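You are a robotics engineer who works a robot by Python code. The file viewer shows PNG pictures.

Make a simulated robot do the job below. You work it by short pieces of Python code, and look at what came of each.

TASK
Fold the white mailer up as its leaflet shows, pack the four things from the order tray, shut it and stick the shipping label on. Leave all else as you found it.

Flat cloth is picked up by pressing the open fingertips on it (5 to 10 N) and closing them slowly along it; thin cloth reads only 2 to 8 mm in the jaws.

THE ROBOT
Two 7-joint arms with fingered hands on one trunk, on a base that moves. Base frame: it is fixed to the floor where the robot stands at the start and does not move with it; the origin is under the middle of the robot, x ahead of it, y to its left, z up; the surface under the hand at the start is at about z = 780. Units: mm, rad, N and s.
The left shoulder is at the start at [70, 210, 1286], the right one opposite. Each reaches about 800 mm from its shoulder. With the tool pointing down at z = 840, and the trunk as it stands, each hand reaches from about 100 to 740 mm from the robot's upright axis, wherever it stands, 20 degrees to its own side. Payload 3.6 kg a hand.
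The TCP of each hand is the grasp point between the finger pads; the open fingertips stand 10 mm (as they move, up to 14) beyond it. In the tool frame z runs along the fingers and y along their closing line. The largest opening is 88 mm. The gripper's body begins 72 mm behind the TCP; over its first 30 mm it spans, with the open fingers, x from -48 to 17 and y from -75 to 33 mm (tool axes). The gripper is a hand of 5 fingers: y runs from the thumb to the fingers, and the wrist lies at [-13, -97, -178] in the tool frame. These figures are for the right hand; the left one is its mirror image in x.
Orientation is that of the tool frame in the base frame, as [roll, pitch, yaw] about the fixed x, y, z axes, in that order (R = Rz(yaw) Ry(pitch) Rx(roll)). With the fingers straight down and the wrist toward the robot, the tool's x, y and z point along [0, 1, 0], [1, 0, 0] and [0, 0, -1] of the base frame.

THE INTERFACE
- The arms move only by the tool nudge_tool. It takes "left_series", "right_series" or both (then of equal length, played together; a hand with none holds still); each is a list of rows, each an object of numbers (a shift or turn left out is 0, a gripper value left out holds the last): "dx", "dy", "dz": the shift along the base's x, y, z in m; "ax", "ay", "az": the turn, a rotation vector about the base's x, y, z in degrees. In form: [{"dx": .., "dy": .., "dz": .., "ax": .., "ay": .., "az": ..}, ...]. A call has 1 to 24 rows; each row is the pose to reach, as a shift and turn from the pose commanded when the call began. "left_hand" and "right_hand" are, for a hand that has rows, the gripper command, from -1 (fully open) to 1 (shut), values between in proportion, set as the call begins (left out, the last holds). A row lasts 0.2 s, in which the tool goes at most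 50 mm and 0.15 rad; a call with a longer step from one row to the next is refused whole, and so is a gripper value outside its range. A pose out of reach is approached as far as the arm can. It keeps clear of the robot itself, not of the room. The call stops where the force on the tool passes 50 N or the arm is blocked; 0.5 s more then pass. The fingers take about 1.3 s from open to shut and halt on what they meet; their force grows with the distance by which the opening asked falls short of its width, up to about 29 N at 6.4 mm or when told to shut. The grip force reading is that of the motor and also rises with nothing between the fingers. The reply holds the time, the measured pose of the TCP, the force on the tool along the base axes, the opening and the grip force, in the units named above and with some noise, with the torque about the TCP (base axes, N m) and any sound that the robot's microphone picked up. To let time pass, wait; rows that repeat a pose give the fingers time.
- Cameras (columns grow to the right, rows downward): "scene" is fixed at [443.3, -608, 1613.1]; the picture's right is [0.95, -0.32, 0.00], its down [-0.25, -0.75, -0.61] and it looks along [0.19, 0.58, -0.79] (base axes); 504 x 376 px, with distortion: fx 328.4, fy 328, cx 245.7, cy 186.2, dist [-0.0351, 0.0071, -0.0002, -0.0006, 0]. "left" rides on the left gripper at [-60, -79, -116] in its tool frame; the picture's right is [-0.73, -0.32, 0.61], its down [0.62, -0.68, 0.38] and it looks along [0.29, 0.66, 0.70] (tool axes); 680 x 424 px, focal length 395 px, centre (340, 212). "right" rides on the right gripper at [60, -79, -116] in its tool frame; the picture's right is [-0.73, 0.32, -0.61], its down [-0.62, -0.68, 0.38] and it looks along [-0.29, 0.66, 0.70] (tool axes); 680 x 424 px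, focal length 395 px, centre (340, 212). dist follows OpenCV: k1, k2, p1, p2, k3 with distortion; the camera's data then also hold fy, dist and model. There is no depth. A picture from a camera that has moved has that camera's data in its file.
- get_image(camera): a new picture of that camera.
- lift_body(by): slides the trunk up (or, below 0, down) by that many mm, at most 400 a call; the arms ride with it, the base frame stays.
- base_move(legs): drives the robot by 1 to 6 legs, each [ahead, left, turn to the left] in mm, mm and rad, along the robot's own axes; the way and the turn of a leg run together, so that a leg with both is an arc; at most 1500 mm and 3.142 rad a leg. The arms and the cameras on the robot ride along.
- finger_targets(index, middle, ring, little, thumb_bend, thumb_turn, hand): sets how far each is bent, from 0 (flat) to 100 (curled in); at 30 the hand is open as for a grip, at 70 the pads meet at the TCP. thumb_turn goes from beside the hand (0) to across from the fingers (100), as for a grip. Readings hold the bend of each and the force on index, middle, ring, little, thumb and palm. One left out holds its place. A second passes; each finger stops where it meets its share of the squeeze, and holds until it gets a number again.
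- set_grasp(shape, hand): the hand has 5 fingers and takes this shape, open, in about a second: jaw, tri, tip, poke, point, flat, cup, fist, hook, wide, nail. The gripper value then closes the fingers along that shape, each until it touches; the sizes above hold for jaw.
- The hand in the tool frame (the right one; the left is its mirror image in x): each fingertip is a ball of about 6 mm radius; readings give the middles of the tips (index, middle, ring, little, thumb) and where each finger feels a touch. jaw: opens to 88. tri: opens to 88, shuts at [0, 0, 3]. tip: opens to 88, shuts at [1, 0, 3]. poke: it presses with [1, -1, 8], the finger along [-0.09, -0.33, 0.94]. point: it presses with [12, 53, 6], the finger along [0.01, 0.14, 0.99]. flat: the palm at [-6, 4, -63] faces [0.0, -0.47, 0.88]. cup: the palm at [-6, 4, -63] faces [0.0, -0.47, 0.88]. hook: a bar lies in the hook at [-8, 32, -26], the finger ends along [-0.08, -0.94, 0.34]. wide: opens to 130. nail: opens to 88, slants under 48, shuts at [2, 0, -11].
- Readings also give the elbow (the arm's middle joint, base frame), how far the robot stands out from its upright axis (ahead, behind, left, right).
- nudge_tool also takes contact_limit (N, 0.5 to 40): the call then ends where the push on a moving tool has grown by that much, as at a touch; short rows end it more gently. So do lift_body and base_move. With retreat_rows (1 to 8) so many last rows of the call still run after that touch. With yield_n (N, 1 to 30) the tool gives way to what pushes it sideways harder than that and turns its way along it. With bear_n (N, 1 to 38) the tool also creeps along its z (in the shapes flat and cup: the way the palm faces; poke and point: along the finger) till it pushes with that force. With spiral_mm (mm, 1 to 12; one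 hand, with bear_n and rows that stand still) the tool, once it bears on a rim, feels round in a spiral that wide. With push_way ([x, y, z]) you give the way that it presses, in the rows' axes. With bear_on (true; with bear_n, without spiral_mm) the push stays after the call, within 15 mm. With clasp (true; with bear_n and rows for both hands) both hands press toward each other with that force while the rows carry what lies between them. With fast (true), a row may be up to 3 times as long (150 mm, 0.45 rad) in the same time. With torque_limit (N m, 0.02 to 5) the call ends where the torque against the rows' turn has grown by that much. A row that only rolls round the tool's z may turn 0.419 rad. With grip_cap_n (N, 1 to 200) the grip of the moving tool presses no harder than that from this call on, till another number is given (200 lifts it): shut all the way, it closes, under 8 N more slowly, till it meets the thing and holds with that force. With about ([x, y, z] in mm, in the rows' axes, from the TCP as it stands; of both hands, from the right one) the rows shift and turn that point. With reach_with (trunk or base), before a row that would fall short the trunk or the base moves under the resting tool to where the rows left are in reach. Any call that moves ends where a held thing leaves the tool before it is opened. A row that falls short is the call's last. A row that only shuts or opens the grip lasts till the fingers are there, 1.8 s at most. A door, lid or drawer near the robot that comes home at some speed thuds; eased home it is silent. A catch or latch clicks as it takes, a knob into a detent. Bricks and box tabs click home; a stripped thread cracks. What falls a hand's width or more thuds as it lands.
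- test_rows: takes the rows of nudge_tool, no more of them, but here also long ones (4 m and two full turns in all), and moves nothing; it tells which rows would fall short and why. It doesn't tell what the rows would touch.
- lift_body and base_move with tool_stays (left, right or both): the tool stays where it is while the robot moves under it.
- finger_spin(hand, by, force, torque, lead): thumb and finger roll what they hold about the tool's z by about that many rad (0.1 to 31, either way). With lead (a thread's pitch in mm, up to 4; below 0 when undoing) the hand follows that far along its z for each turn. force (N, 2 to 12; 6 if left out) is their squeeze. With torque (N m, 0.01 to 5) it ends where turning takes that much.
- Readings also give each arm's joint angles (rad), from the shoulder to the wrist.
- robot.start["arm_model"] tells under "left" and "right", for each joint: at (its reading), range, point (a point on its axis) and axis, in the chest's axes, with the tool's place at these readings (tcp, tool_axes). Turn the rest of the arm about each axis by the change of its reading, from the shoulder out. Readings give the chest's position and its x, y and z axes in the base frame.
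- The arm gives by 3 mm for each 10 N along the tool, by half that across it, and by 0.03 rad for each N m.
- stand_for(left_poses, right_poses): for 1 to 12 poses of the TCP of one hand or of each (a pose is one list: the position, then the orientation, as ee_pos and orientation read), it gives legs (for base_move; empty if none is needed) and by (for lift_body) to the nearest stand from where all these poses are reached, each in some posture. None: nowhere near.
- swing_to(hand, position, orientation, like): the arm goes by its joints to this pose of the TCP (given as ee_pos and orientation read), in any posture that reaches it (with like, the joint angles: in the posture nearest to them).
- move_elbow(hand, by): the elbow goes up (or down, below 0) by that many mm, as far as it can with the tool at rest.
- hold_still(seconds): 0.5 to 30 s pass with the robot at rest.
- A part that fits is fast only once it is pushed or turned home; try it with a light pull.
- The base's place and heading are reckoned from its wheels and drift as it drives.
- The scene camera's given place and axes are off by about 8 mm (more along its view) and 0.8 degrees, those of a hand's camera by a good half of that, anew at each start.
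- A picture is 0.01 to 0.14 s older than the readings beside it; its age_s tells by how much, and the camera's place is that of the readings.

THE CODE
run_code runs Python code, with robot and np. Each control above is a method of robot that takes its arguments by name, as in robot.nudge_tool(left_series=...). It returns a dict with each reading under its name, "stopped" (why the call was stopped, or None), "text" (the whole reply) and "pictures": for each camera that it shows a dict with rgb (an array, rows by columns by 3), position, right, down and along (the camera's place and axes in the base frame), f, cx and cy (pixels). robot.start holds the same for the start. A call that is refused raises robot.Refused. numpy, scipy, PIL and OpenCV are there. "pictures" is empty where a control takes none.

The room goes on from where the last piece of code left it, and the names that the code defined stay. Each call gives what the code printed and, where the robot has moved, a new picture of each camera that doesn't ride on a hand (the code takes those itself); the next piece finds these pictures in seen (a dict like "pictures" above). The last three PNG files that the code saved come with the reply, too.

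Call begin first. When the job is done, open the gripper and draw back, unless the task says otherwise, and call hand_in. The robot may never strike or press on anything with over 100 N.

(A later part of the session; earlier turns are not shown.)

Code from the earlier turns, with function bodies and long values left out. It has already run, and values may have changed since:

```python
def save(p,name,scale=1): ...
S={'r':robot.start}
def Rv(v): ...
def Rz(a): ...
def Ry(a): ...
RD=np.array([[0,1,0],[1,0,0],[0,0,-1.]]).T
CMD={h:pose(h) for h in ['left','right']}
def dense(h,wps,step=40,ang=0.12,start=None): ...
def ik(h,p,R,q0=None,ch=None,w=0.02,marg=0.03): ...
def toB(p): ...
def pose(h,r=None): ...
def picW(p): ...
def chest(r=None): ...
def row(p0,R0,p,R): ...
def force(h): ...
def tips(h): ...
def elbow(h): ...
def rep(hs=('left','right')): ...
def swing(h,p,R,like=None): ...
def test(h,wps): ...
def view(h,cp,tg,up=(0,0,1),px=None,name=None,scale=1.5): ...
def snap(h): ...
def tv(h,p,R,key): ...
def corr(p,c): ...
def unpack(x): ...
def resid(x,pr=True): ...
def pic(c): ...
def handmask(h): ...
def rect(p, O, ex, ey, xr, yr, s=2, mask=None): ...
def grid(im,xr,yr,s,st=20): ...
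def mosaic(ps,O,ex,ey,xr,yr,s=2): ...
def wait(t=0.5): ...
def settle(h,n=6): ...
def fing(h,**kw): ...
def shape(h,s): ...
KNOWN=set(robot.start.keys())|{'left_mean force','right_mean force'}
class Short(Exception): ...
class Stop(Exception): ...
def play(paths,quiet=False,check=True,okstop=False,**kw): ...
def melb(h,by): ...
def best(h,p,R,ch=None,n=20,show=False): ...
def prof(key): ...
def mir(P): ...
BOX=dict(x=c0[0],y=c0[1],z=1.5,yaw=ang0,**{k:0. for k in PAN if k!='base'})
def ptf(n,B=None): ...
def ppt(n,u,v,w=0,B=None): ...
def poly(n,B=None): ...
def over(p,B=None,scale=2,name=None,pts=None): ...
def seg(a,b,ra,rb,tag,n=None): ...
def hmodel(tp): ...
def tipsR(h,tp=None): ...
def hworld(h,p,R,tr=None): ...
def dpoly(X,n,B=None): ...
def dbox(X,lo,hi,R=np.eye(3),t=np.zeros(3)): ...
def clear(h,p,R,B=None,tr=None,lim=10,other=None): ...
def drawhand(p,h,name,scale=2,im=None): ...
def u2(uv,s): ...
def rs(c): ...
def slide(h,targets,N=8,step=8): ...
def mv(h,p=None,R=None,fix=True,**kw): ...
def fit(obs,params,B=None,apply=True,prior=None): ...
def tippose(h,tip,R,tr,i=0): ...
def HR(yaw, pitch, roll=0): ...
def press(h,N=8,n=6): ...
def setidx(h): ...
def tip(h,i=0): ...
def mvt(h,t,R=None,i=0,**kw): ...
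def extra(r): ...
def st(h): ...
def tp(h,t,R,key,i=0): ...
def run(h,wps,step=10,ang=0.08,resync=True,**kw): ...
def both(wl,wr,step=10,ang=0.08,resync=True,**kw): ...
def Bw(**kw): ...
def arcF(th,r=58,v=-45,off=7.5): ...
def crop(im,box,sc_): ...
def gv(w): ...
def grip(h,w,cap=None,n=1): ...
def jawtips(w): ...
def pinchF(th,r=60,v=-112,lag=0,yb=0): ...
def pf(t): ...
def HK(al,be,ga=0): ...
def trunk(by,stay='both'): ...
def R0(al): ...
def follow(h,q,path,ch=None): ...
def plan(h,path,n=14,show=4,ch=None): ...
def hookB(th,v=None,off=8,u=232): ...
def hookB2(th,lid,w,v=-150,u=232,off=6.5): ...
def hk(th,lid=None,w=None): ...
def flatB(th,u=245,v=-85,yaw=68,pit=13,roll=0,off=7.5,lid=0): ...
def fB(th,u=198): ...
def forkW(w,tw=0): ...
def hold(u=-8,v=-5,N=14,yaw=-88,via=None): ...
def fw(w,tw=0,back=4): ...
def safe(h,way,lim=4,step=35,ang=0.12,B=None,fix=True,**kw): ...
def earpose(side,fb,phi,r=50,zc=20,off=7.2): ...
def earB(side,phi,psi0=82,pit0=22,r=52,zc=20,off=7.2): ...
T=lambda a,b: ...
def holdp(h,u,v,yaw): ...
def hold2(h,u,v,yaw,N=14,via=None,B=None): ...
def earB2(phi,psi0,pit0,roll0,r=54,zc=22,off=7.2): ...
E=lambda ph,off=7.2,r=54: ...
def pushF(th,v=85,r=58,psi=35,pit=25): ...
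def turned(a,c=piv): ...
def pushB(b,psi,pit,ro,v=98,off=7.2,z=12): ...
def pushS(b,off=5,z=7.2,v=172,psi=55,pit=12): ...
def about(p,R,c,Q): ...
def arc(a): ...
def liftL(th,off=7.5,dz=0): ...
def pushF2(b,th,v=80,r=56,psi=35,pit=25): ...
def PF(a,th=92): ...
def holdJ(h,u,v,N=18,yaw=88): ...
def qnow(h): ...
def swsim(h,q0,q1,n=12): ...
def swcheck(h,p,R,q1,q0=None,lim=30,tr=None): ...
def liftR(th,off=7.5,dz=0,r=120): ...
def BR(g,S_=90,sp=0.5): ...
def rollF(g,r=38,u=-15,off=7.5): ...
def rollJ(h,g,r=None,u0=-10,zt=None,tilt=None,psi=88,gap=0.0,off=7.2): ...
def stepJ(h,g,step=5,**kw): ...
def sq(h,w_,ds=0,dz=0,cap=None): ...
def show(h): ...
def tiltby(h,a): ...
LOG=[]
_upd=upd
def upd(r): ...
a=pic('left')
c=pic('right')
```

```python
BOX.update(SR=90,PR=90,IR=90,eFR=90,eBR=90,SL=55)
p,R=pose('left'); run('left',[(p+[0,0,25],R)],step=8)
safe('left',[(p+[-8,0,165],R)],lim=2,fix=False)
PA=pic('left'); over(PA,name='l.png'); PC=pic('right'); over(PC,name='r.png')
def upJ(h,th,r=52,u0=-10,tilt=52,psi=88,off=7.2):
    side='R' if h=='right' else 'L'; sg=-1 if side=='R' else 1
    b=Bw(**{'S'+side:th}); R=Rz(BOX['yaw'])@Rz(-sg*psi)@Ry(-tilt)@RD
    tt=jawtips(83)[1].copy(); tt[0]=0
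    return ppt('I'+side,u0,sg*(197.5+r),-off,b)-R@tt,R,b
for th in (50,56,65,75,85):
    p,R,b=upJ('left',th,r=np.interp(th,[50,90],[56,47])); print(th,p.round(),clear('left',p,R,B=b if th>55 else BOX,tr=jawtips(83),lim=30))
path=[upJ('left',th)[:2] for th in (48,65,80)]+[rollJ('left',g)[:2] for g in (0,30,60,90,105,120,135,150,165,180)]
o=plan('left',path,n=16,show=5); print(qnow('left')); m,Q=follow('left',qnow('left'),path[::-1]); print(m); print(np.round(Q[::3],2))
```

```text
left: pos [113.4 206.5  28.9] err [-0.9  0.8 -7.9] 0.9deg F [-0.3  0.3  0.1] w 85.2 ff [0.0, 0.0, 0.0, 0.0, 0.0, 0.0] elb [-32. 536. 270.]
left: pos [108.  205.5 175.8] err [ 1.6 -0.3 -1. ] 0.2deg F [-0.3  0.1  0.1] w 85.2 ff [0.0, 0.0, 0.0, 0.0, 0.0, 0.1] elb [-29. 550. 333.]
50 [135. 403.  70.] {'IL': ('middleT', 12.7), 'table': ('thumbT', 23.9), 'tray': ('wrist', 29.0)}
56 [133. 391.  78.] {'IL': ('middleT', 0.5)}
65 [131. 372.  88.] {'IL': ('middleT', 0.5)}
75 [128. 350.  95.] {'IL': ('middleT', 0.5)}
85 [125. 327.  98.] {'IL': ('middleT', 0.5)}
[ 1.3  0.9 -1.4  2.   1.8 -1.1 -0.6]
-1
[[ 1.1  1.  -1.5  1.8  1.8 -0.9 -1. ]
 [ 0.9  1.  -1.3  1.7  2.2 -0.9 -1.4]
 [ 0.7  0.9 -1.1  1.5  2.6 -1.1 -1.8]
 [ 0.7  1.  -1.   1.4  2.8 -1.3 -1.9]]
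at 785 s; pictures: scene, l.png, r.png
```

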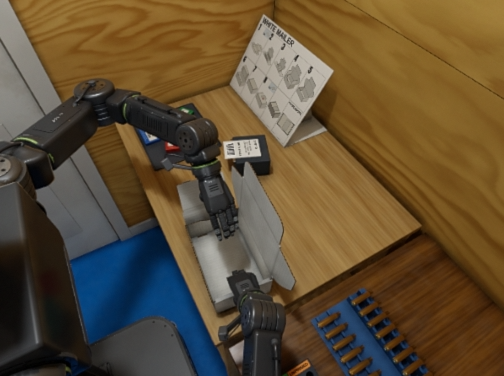

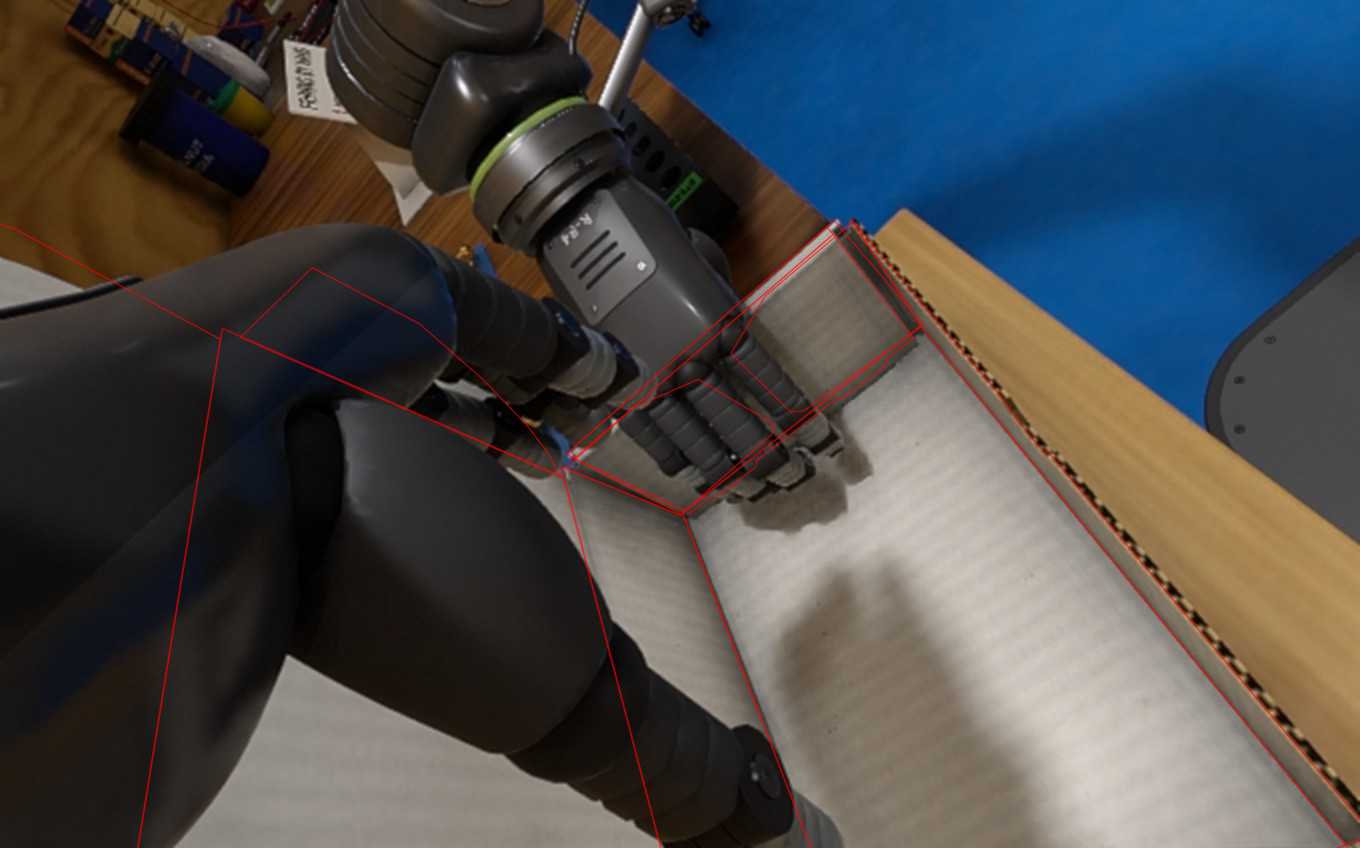

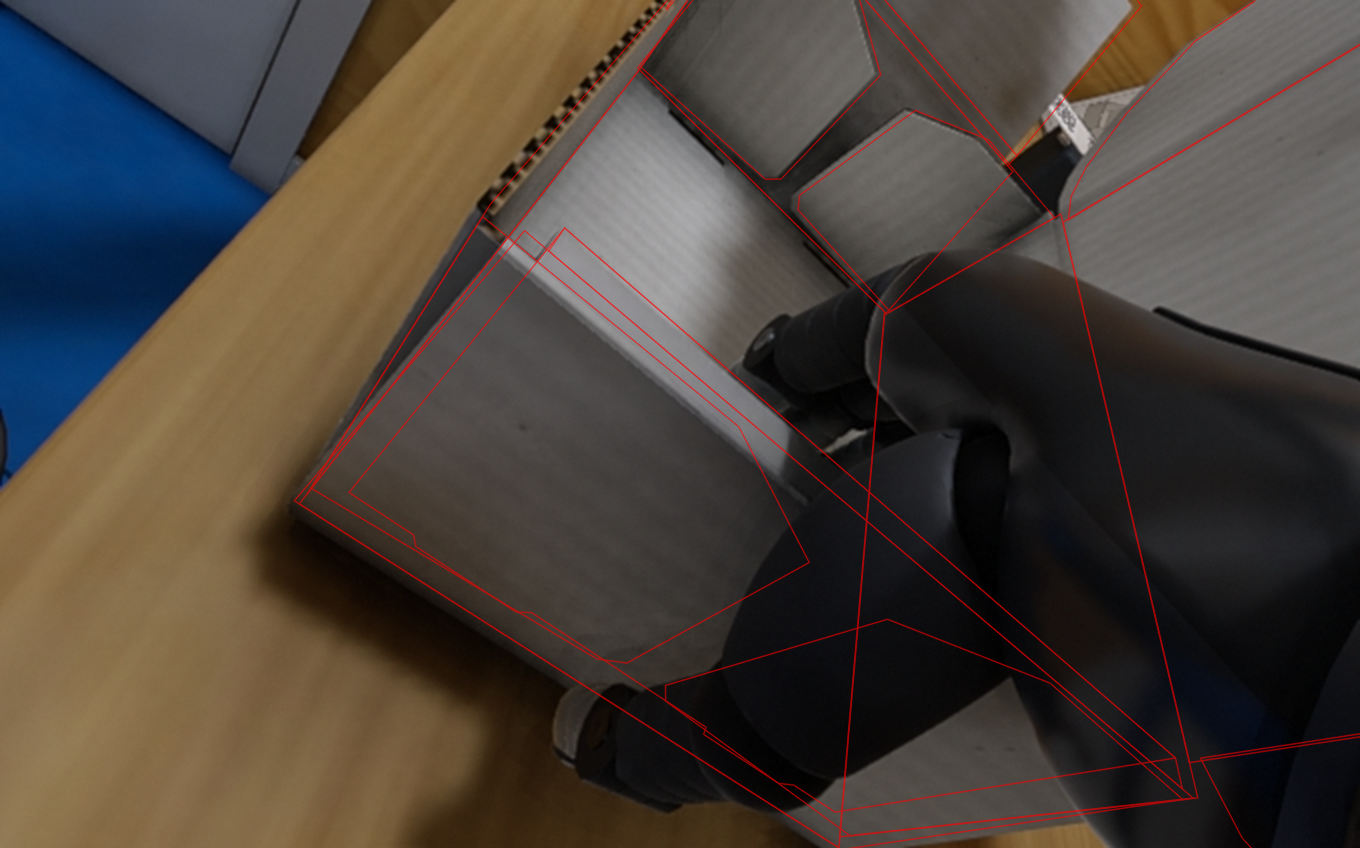

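```python
PS=lambda g: np.interp(g,[0,60,100],[68,78,86])
path=[upJ('left',th,r=np.interp(th,[50,90],[56,47]),psi=64,tilt=50)[:2] for th in (46,65,80)]+[rollJ('left',g,psi=PS(g))[:2] for g in (0,30,60,90,105,120,135,150,165,180)]
m,Q=follow('left',qnow('left'),path[::-1]); print(m); print(np.round(Q[::2],2))
for th in (46,56,65,80):
    p,R,b=upJ('left',th,r=np.interp(th,[50,90],[56,47]),psi=64,tilt=50); print(th,p.round(),clear('left',p,R,B=b if th>55 else BOX,tr=jawtips(83),lim=30))
p,R=pose('left'); pre=path[0]
way=[(p+[-10,60,35],Rz(BOX['yaw']-75)@Ry(-15)@RD),(np.array([pre[0][0],pre[0][1]+35,205]),Rz(BOX['yaw']-58)@Ry(-35)@RD),(pre[0]+[0,35,50],Rz(BOX['yaw']-60)@Ry(-45)@RD),(pre[0]+[0,15,5],pre[1]),pre]
CMD['left']=pose('left'); print([c for c in (clear('left',*q,lim=10) for q in dense('left',way,12)) if c]); test('left',way+path[1:])
```

```text
0.030000006519865785
[[ 1.1  1.  -1.5  1.8  1.8 -0.9 -1. ]
 [ 1.   1.  -1.4  1.8  2.  -0.9 -1.2]
 [ 0.8  1.  -1.2  1.7  2.4 -0.9 -1.6]
 [ 0.6  1.  -1.   1.6  2.6 -1.  -1.8]
 [ 0.5  1.1 -0.9  1.7  2.8 -0.9 -1.9]
 [ 0.1  1.2 -0.5  1.8  2.8 -0.9 -1.9]
 [ 0.1  1.1 -0.5  1.4  2.8 -1.1 -2. ]]
46 [122. 410.  64.] {'IL': ('indexT', 21.4), 'table': ('thumbT', 19.1)}
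56 [120. 391.  79.] {'IL': ('indexT', -0.6)}
65 [117. 372.  89.] {'IL': ('indexT', -0.7)}
80 [113. 338.  99.] {'IL': ('indexT', -0.8)}
[]
left hand would fall short: row 3, 4, 5, 6, 7, 8, 9, 10, 11, 12, 13, 14, 15 (row 3: joint 3, 5 at its end (1 is at the shoulder); short by 75.0 mm and 0.157 rad; another posture of the arm reaches the last pose; with reach_with the robot looks for a place from which the rows are in reach)
at 785 s; pictures: scene
```

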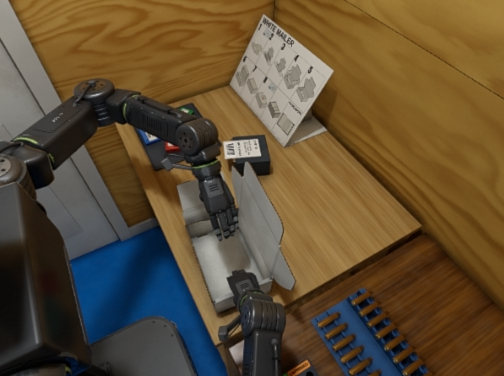

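```python
q0=qnow('left')
for pos in ([40,400,220],[90,420,230]):
  for yw in (-30,-45,-60):
    for pt in (15,25,35):
        R=Rz(yw)@Ry(-pt)@RD; q,e,a,P=ik('left',np.array(pos,float),R,q0,w=0.01); print(pos,yw,pt,q.round(2),round(e),P[3].round())
qf=q0+np.array([0,0,0,0,-np.pi,0,np.pi]); qf[5]*=-1
m,Q=follow('left',qf,path[::-1]); print(m); print(np.round(Q[::2],2))
```

```text
[40, 400, 220] -30 15 [ 1.6  1.9 -1.6  2.5  1.6 -0.7  0. ] 13 [-316.  633.  373.]
[40, 400, 220] -30 25 [ 1.3  2.  -1.5  2.5  1.9 -0.3 -0.4] 15 [-339.  624.  404.]
[40, 400, 220] -30 35 [ 0.7  2.1 -1.3  2.5  1.2  0.3  0.2] 14 [-314.  615.  476.]
[40, 400, 220] -45 15 [ 1.4  1.9 -1.5  2.5  1.9 -0.6 -0.4] 0 [-313.  633.  385.]
[40, 400, 220] -45 25 [ 1.5  2.  -1.7  2.4  2.1 -0.5 -0.7] 0 [-338.  626.  374.]
[40, 400, 220] -45 35 [ 1.8  2.1 -2.   2.4  2.3 -0.5 -1.1] 0 [-360.  616.  334.]
[40, 400, 220] -60 15 [ 1.5  1.8 -1.5  2.3  2.2 -0.8 -0.8] 0 [-289.  638.  379.]
[40, 400, 220] -60 25 [ 1.6  1.9 -1.7  2.3  2.4 -0.7 -1.1] 0 [-308.  635.  369.]
[40, 400, 220] -60 35 [ 1.7  1.9 -1.9  2.2  2.6 -0.7 -1.4] 0 [-322.  630.  348.]
[90, 420, 230] -30 15 [ 1.4  1.8 -1.4  2.4  1.5 -0.7  0.1] 0 [-282.  639.  382.]
[90, 420, 230] -30 25 [ 1.4  1.9 -1.6  2.4  1.5 -0.4  0. ] 0 [-309.  634.  380.]
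[90, 420, 230] -30 35 [ 0.9  2.  -1.3  2.4  1.4  0.1  0.1] 0 [-308.  628.  435.]
[90, 420, 230] -45 15 [ 1.4  1.8 -1.4  2.2  1.9 -0.7 -0.5] 0 [-270.  641.  381.]
[90, 420, 230] -45 25 [ 1.5  1.8 -1.6  2.3  2.2 -0.5 -0.8] 0 [-292.  638.  376.]
[90, 420, 230] -45 35 [ 1.7  1.9 -1.9  2.2  2.5 -0.5 -1.1] 0 [-310.  634.  350.]
[90, 420, 230] -60 15 [ 1.4  1.7 -1.4  2.1  2.2 -0.9 -0.9] 0 [-246.  642.  377.]
[90, 420, 230] -60 25 [ 1.5  1.8 -1.6  2.1  2.5 -0.8 -1.1] 0 [-263.  641.  374.]
[90, 420, 230] -60 35 [ 1.6  1.8 -1.8  2.1  2.8 -0.7 -1.4] 0 [-273.  640.  366.]
0.2898972616688722
[[ 1.1  1.  -1.5  1.8 -1.4  0.9  2.2]
 [ 1.   1.  -1.4  1.8 -1.1  0.9  1.9]
 [ 0.8  1.  -1.2  1.7 -0.8  0.9  1.5]
 [ 0.6  1.  -1.   1.6 -0.5  1.   1.3]
 [ 0.5  1.1 -0.9  1.7 -0.3  0.9  1.2]
 [ 0.3  1.3 -0.8  1.8 -0.1  0.8  1.1]
 [ 0.3  1.2 -0.8  1.4 -0.1  1.1  1. ]]
at 785 s; pictures: none, as the robot has not moved
```

```python
p,R=pose('left'); tg=(np.array([85,440,245.]),Rz(-32)@Ry(-30)@RD)
safe('left',[(p+[-20,50,45],Rz(-80)@Ry(-10)@RD),tg],fix=False,lim=10); q0=qnow('left'); print(q0)
qf=q0+np.array([0,0,0,0,-np.pi,0,np.pi]); qf[5]*=-1
q,e,a,P=ik('left',*tg,qf,w=0.002); print(q.round(2)); swcheck('left',*tg,q,lim=50); qflip=q
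```

```text
left: pos [ 83.7 436.3 243.7] err [-1.3 -3.7 -1.3] 0.1deg F [-0.3 -0.7 -1.1] w 85.2 ff [0.0, 0.1, 0.0, 0.1, 0.1, 0.1] elb [-333.  627.  401.]
[ 1.3  2.  -1.4  2.4  2.1 -0.3 -0.6]
[ 1.3  2.  -1.4  2.4 -1.   0.3  2.6]
    ([81.0, 436.0, 245.0], [-333.0, 628.0, 401.0], {})
    ([95.0, 453.0, 250.0], [-333.0, 628.0, 400.0], {})
    ([107.0, 462.0, 262.0], [-332.0, 628.0, 400.0], {})
    ([114.0, 461.0, 276.0], [-332.0, 628.0, 400.0], {})
    ([115.0, 453.0, 287.0], [-332.0, 628.0, 400.0], {})
    ([109.0, 441.0, 289.0], [-331.0, 628.0, 400.0], {})
    ([100.0, 432.0, 281.0], [-331.0, 629.0, 400.0], {})
    ([91.0, 431.0, 265.0], [-331.0, 629.0, 400.0], {})
    ([85.0, 440.0, 245.0], [-330.0, 629.0, 399.0], {})
at 788 s; pictures: scene
```

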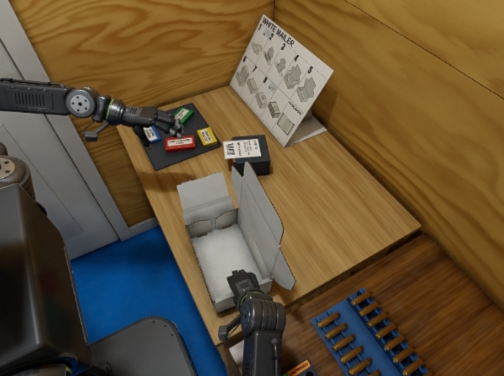

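```python
swing('left',*tg,like=qflip)
p,R=pose('right'); run('right',[(p+[0,0,40],R),(p+[0,0,75],R)],step=15)
grip('right',88,n=3)
Rh=Rz(BOX['yaw']+88)@RD; ph=ppt('base',-8,-36); ph[2]=120
print(clear('right',ph-[0,0,108],Rh,lim=15))
safe('right',[(ph,Rh)],fix=False)
holdJ('right',-8,36,N=18)
CMD['left']=pose('left'); way=[(pre[0]+[0,35,60],Rz(BOX['yaw']-56)@Ry(-45)@RD),(pre[0]+[0,15,5],pre[1]),pre]
print([c for c in (clear('left',*q,lim=10) for q in dense('left',way,12)) if c]); test('left',way+path[1:])
PC=pic('right'); over(PC,name='r.png')
```

```text
None [1.161, 1.995, -1.342, 2.367, -0.895, 0.237, 2.433]
left: pos [ 85.3 440.9 243.7] err [ 0.3  0.9 -1.3] 0.4deg F [0.1 0.2 0.2] w 85.2 ff [0.0, 0.1, 0.1, 0.0, 0.0, 0.1] elb [-330.  628.  416.]
right: pos [ 93.9  64.3 106.1] err [ 0.8 -2.5 -0.5] 0.0deg F [-0.3  0.6 -0.4] w 43.9 ff [0.0, 0.0, 0.0, 0.0, 0.1, 0.1] elb [ -71. -287.  216.]
   grip right 88.1 0.1 [0.1, 0.0, 0.0, 0.0, 0.0, 0.0] F [ 0.4 -0.2 -0.5] 
{'base': ('middleT', 0.1), 'IR': ('thumbT', 13.7), 'table': ('middleT', 1.7)}
right: pos [101.8 129.3 119.4] err [-2.2  0.5 -0.6] 0.2deg F [0.5 0.1 0.5] w 88.1 ff [0.1, 0.0, 0.1, 0.0, 0.0, 0.0] elb [ -14. -232.  230.]
right: pos [106.4 130.2  30.4] err [2.3 1.4 2.4] 0.2deg F [ 0.  -0.9  0. ] w 88.1 ff [0.1, 0.1, 0.1, 0.0, 0.0, 0.1] elb [ -40. -227.  191.]
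right: pos [105.3 128.2  15.3] err [ 1.2 -0.6 -0.7] 0.5deg F [ 0.8 -0.2  0.1] w 88.1 ff [0.1, 0.0, 0.1, 0.0, 0.0, 0.0] elb [ -43. -230.  188.]
right: pos [104.9 128.2  10.4] err [0. 0. 0.] 0.0deg F [-0.  -4.7 18.4] w 87.1 ff [0.0, 13.6, 0.0, 0.0, 5.4, 0.1] elb [ -45. -227.  185.]
   tips [107.5 177.7  10.4] ff [0.0, 13.6, 0.0, 0.0, 5.4, 0.1] touch [None, [-8.3, 52.7, 10.6], None, None, [-0.6, -51.4, 5.5]] mean [ 0.  -2.7 14.7]
[]
every row is in reach
at 801 s; pictures: scene, r.png
```

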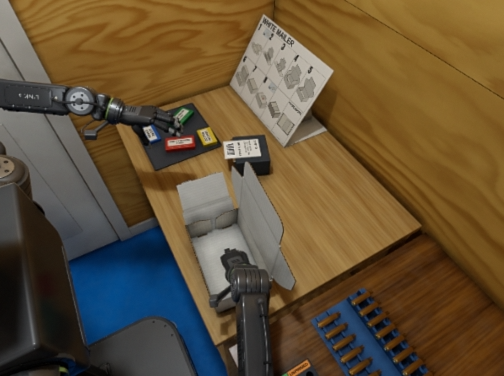

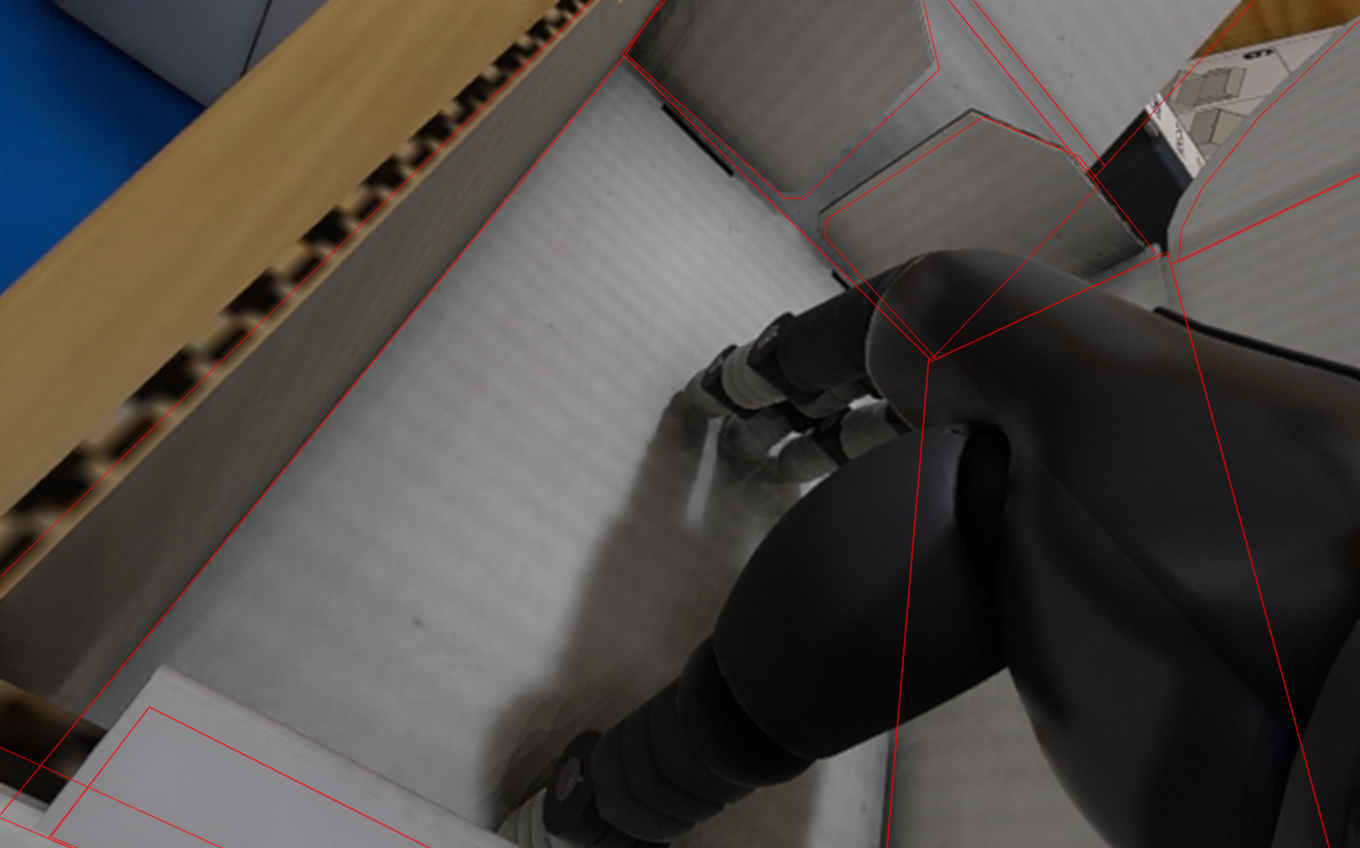

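```python
grip('left',83,n=2); S['wleft']=83
safe('left',way,lim=6,step=25); print(qnow('left'))
run('left',[upJ('left',th,r=np.interp(th,[50,90],[56,47]),psi=64,tilt=50)[:2] for th in (56,65,75,83)],step=8); show('left')
for g in (0,20,40,60,75): b=stepJ('left',g,gap=2,psi=PS(g))
a=pic('left'); over(a,B=b,name='l.png'); c=pic('right'); over(c,B=b,name='r.png')
```

```text
grip left 80.6 0.0 [0.0, 0.0, 0.0, 0.0, 0.0, 0.0] F [-0.6  0.3 -0.1] 
left: pos [121.3 409.1  64.2] err [-0.7 -0.7  0.2] 0.3deg F [-1.  -1.3  0. ] w 80.6 ff [0.0, 0.0, 0.0, 0.0, 0.0, 0.1] elb [-126.  615.  321.]
[ 1.3  1.2 -2.1  1.4  0.4  1.2  0.7]
left: pos [113.6 330.9  99. ] err [ 1.3  0.2 -0.2] 0.3deg F [ 0.1  0.9 -0.7] w 80.6 ff [0.5, 0.0, 0.1, 0.0, 0.1, 0.0] elb [-136.  620.  332.]
80.6 0.1 ff [0.5, 0.0, 0.1, 0.0, 0.1, 0.0] F [-0.   0.9 -0.7] idx [-14. 135. 131.] mid [ -1. 140. 131.] th [-35. 192.  58.] 
0 w 83 81.5 ff [0.4, 0.0, 0.0, 0.1, 0.0] F [ 0.   0.6 -0.2] mid [ -0. 124. 131.] th [-31. 178.  58.] 
20 w 83 81.7 ff [1.0, 0.0, 0.0, 0.0, 0.1] F [ 0.4  0.8 -1.2] mid [ -0. 107. 133.] th [-29. 165.  62.] 
40 w 83 81.3 ff [0.5, 1.5, 0.1, 0.0, 0.1] F [-1.4  1.7  1.6] mid [  0.  89. 129.] th [-25. 149.  60.] 
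60 w 83 80.3 ff [2.1, 0.1, 0.0, 0.1, 0.0] F [-0.1  1.   2. ] mid [ -1.  73. 117.] th [-23. 136.  49.] 
75 w 83 79.8 ff [0.7, 1.3, 0.1, 0.0, 0.0] F [-0.3  1.2  2. ] mid [  1.  64. 106.] th [-19. 130.  38.]
at 818 s; pictures: scene, l.png, r.png
```

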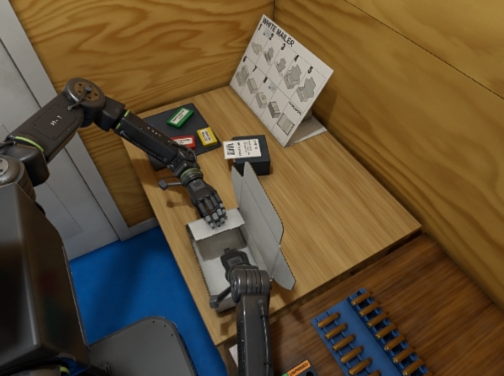

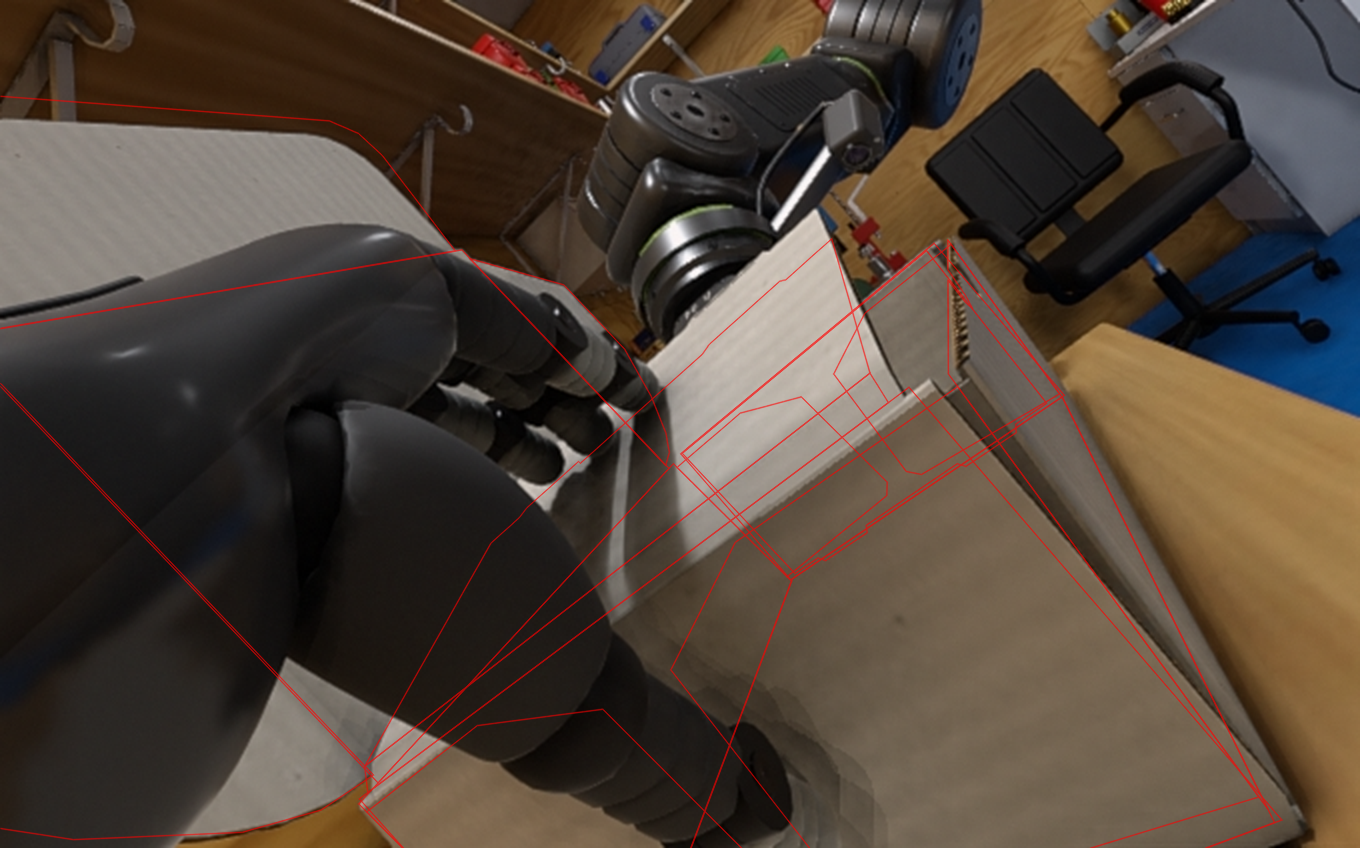

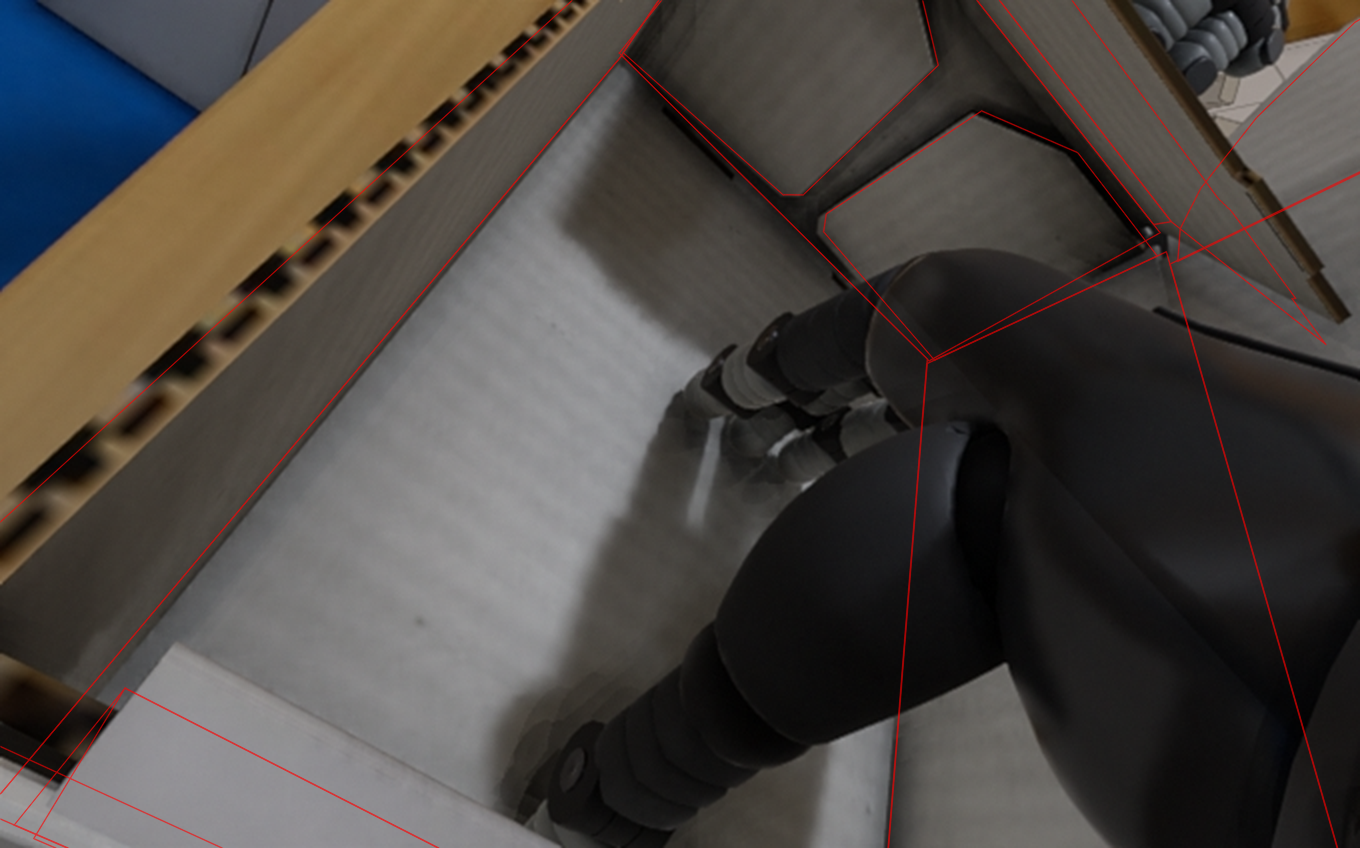

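```python
for g in (88,98,108,118,128,138): b=stepJ('left',g,gap=2.5,psi=PS(g),r=np.interp(g,[90,140],[52,56]))
c=pic('right'); over(c,B=b,name='r0.png')
for g in (147,156,164): b=stepJ('left',g,gap=2.5,psi=88,r=57,tilt=np.interp(g,[140,165],[17,2]))
a=pic('left'); save(a,'l.png',2); c=pic('right'); save(c,'r.png',2)
```

```text
88 w 83 80.4 ff [0.9, 0.8, 0.1, 0.1, 0.1] F [-0.  -0.3  1.6] mid [ 1. 57. 93.] th [-16. 125.  28.] 
98 w 76 78.1 ff [1.6, 0.0, 0.2, 0.0, 3.6] F [0.3 3.7 1.9] mid [ 2. 56. 85.] th [-14. 121.  29.] 
108 w 71 71.2 ff [1.4, 0.0, 0.3, 0.1, 3.3] F [-1.3  1.4  1.1] mid [ 2. 55. 77.] th [-14. 122.  28.] 
118 w 64 66.7 ff [0.9, 0.0, 0.5, 0.1, 3.8] F [-1.4  2.9  2.8] mid [ 0. 55. 67.] th [-13. 120.  27.] 
128 w 57 55.4 ff [1.3, 0.1, 0.1, 0.1, 3.8] F [-0.7  2.6  2. ] mid [ 1. 59. 55.] th [-12. 121.  26.] 
138 w 49 48.0 ff [1.3, 0.2, 0.1, 0.1, 2.4] F [0.6 0.7 1.6] mid [ 1. 63. 48.] th [-12. 121.  27.] 
147 w 41 38.2 ff [1.5, 0.1, 0.0, 0.0, 3.1] F [-2.   1.4  1.5] mid [ 1. 71. 37.] th [-12. 120.  27.] 
156 w 33 32.1 ff [0.7, 0.0, 0.4, 0.0, 1.7] F [-1.   0.1  1.4] mid [ 2. 77. 33.] th [-11. 121.  28.] 
164 w 25 24.7 ff [0.9, 0.0, 0.5, 0.0, 1.6] F [1.  0.9 1. ] mid [ 2. 84. 29.] th [ -8. 122.  27.]
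at 833 s; pictures: scene, r0.png, l.png, r.png
```

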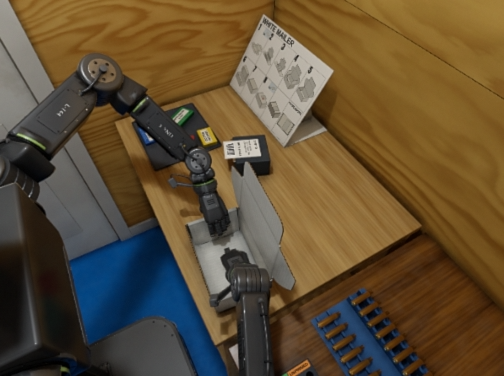

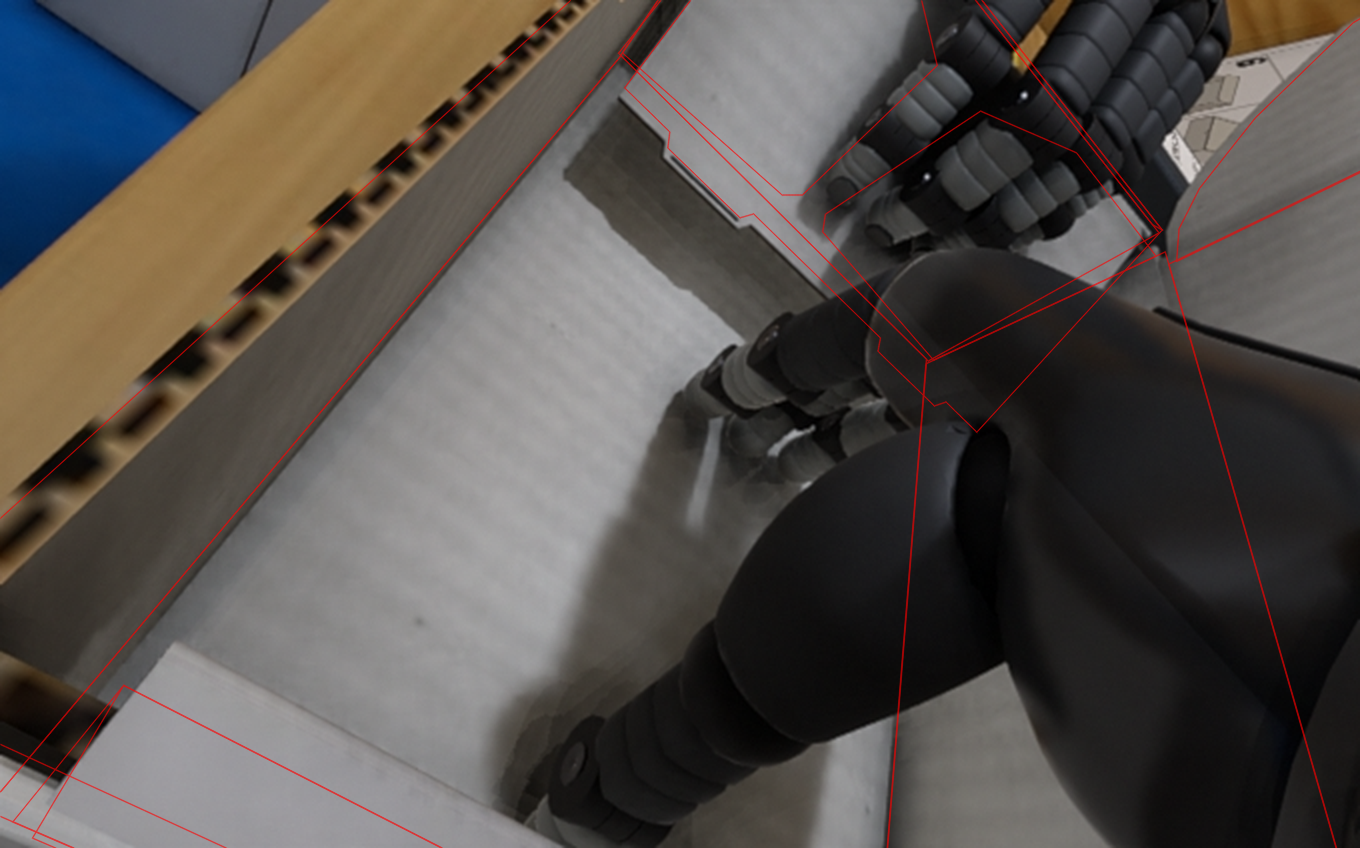

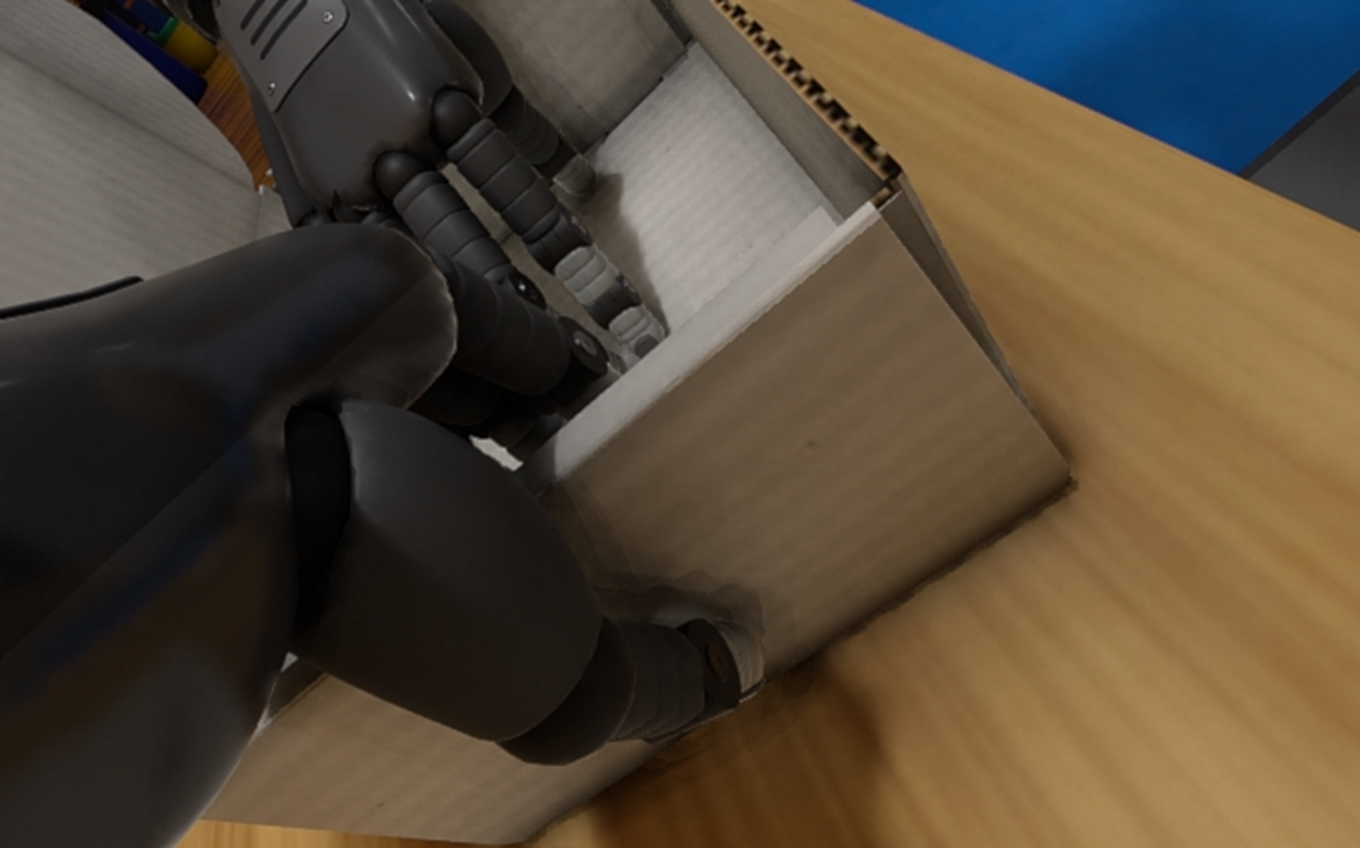

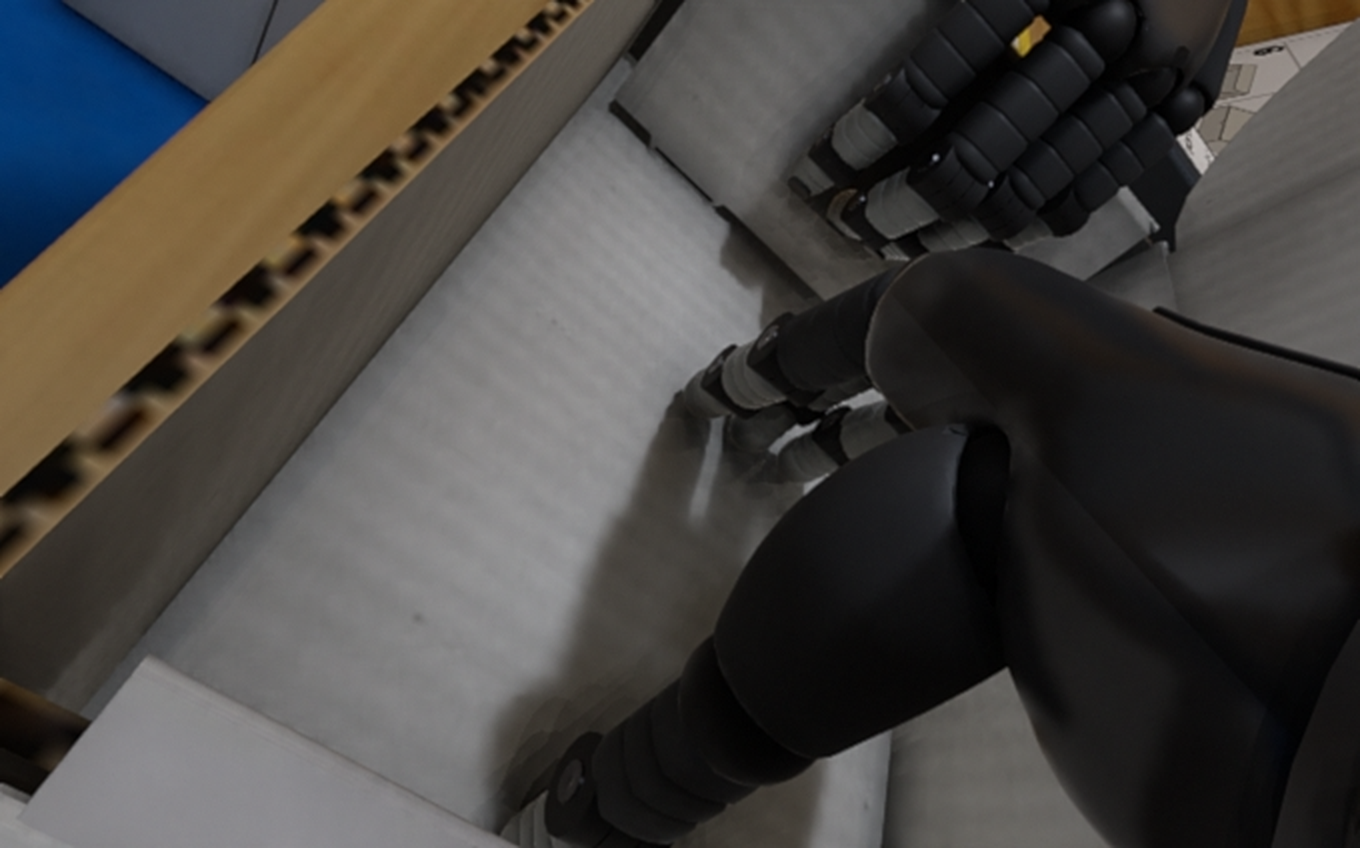

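```python
sq('left',17,ds=2.5,cap=200); sq('left',10,ds=1.5); sq('left',0,ds=2)
c=pic('right'); save(c,'r0.png',2)
wait(1.5); show('left')
if S['r']['left_grip_width']>9: tiltby('left',5)
if S['r']['left_grip_width']>9: tiltby('left',5)
a=pic('left'); save(a,'l.png',2); c=pic('right'); save(c,'r.png',2)
```

```text
w 17 20.6 ff [4.5, 1.4, 1.1, 0.5, 9.0, 0.0] F [1.3 1.6 0.6] idx [-15.  90.  28.] mid [-1. 90. 28.] th [-11. 121.  28.] 
w 10 14.8 ff [4.0, 0.2, 0.8, 0.2, 13.0, 0.0] F [-0.2  7.   0.2] idx [-13.  99.  29.] mid [ 0. 97. 30.] th [-11. 120.  28.] 
w 0 7.8 ff [13.0, 5.1, 3.1, 2.4, 25.9, 0.1] F [-1.   4.2  1.1] idx [-11. 103.  28.] mid [ -1. 102.  28.] th [-10. 118.  29.] 
6.4 29.4 ff [8.8, 5.6, 4.2, 2.8, 23.9, 0.0] F [ 0.1  3.3 -0.1] idx [-17. 103.  27.] mid [ -1. 102.  29.] th [-11. 118.  28.]
at 841 s; pictures: scene, r0.png, l.png, r.png
```

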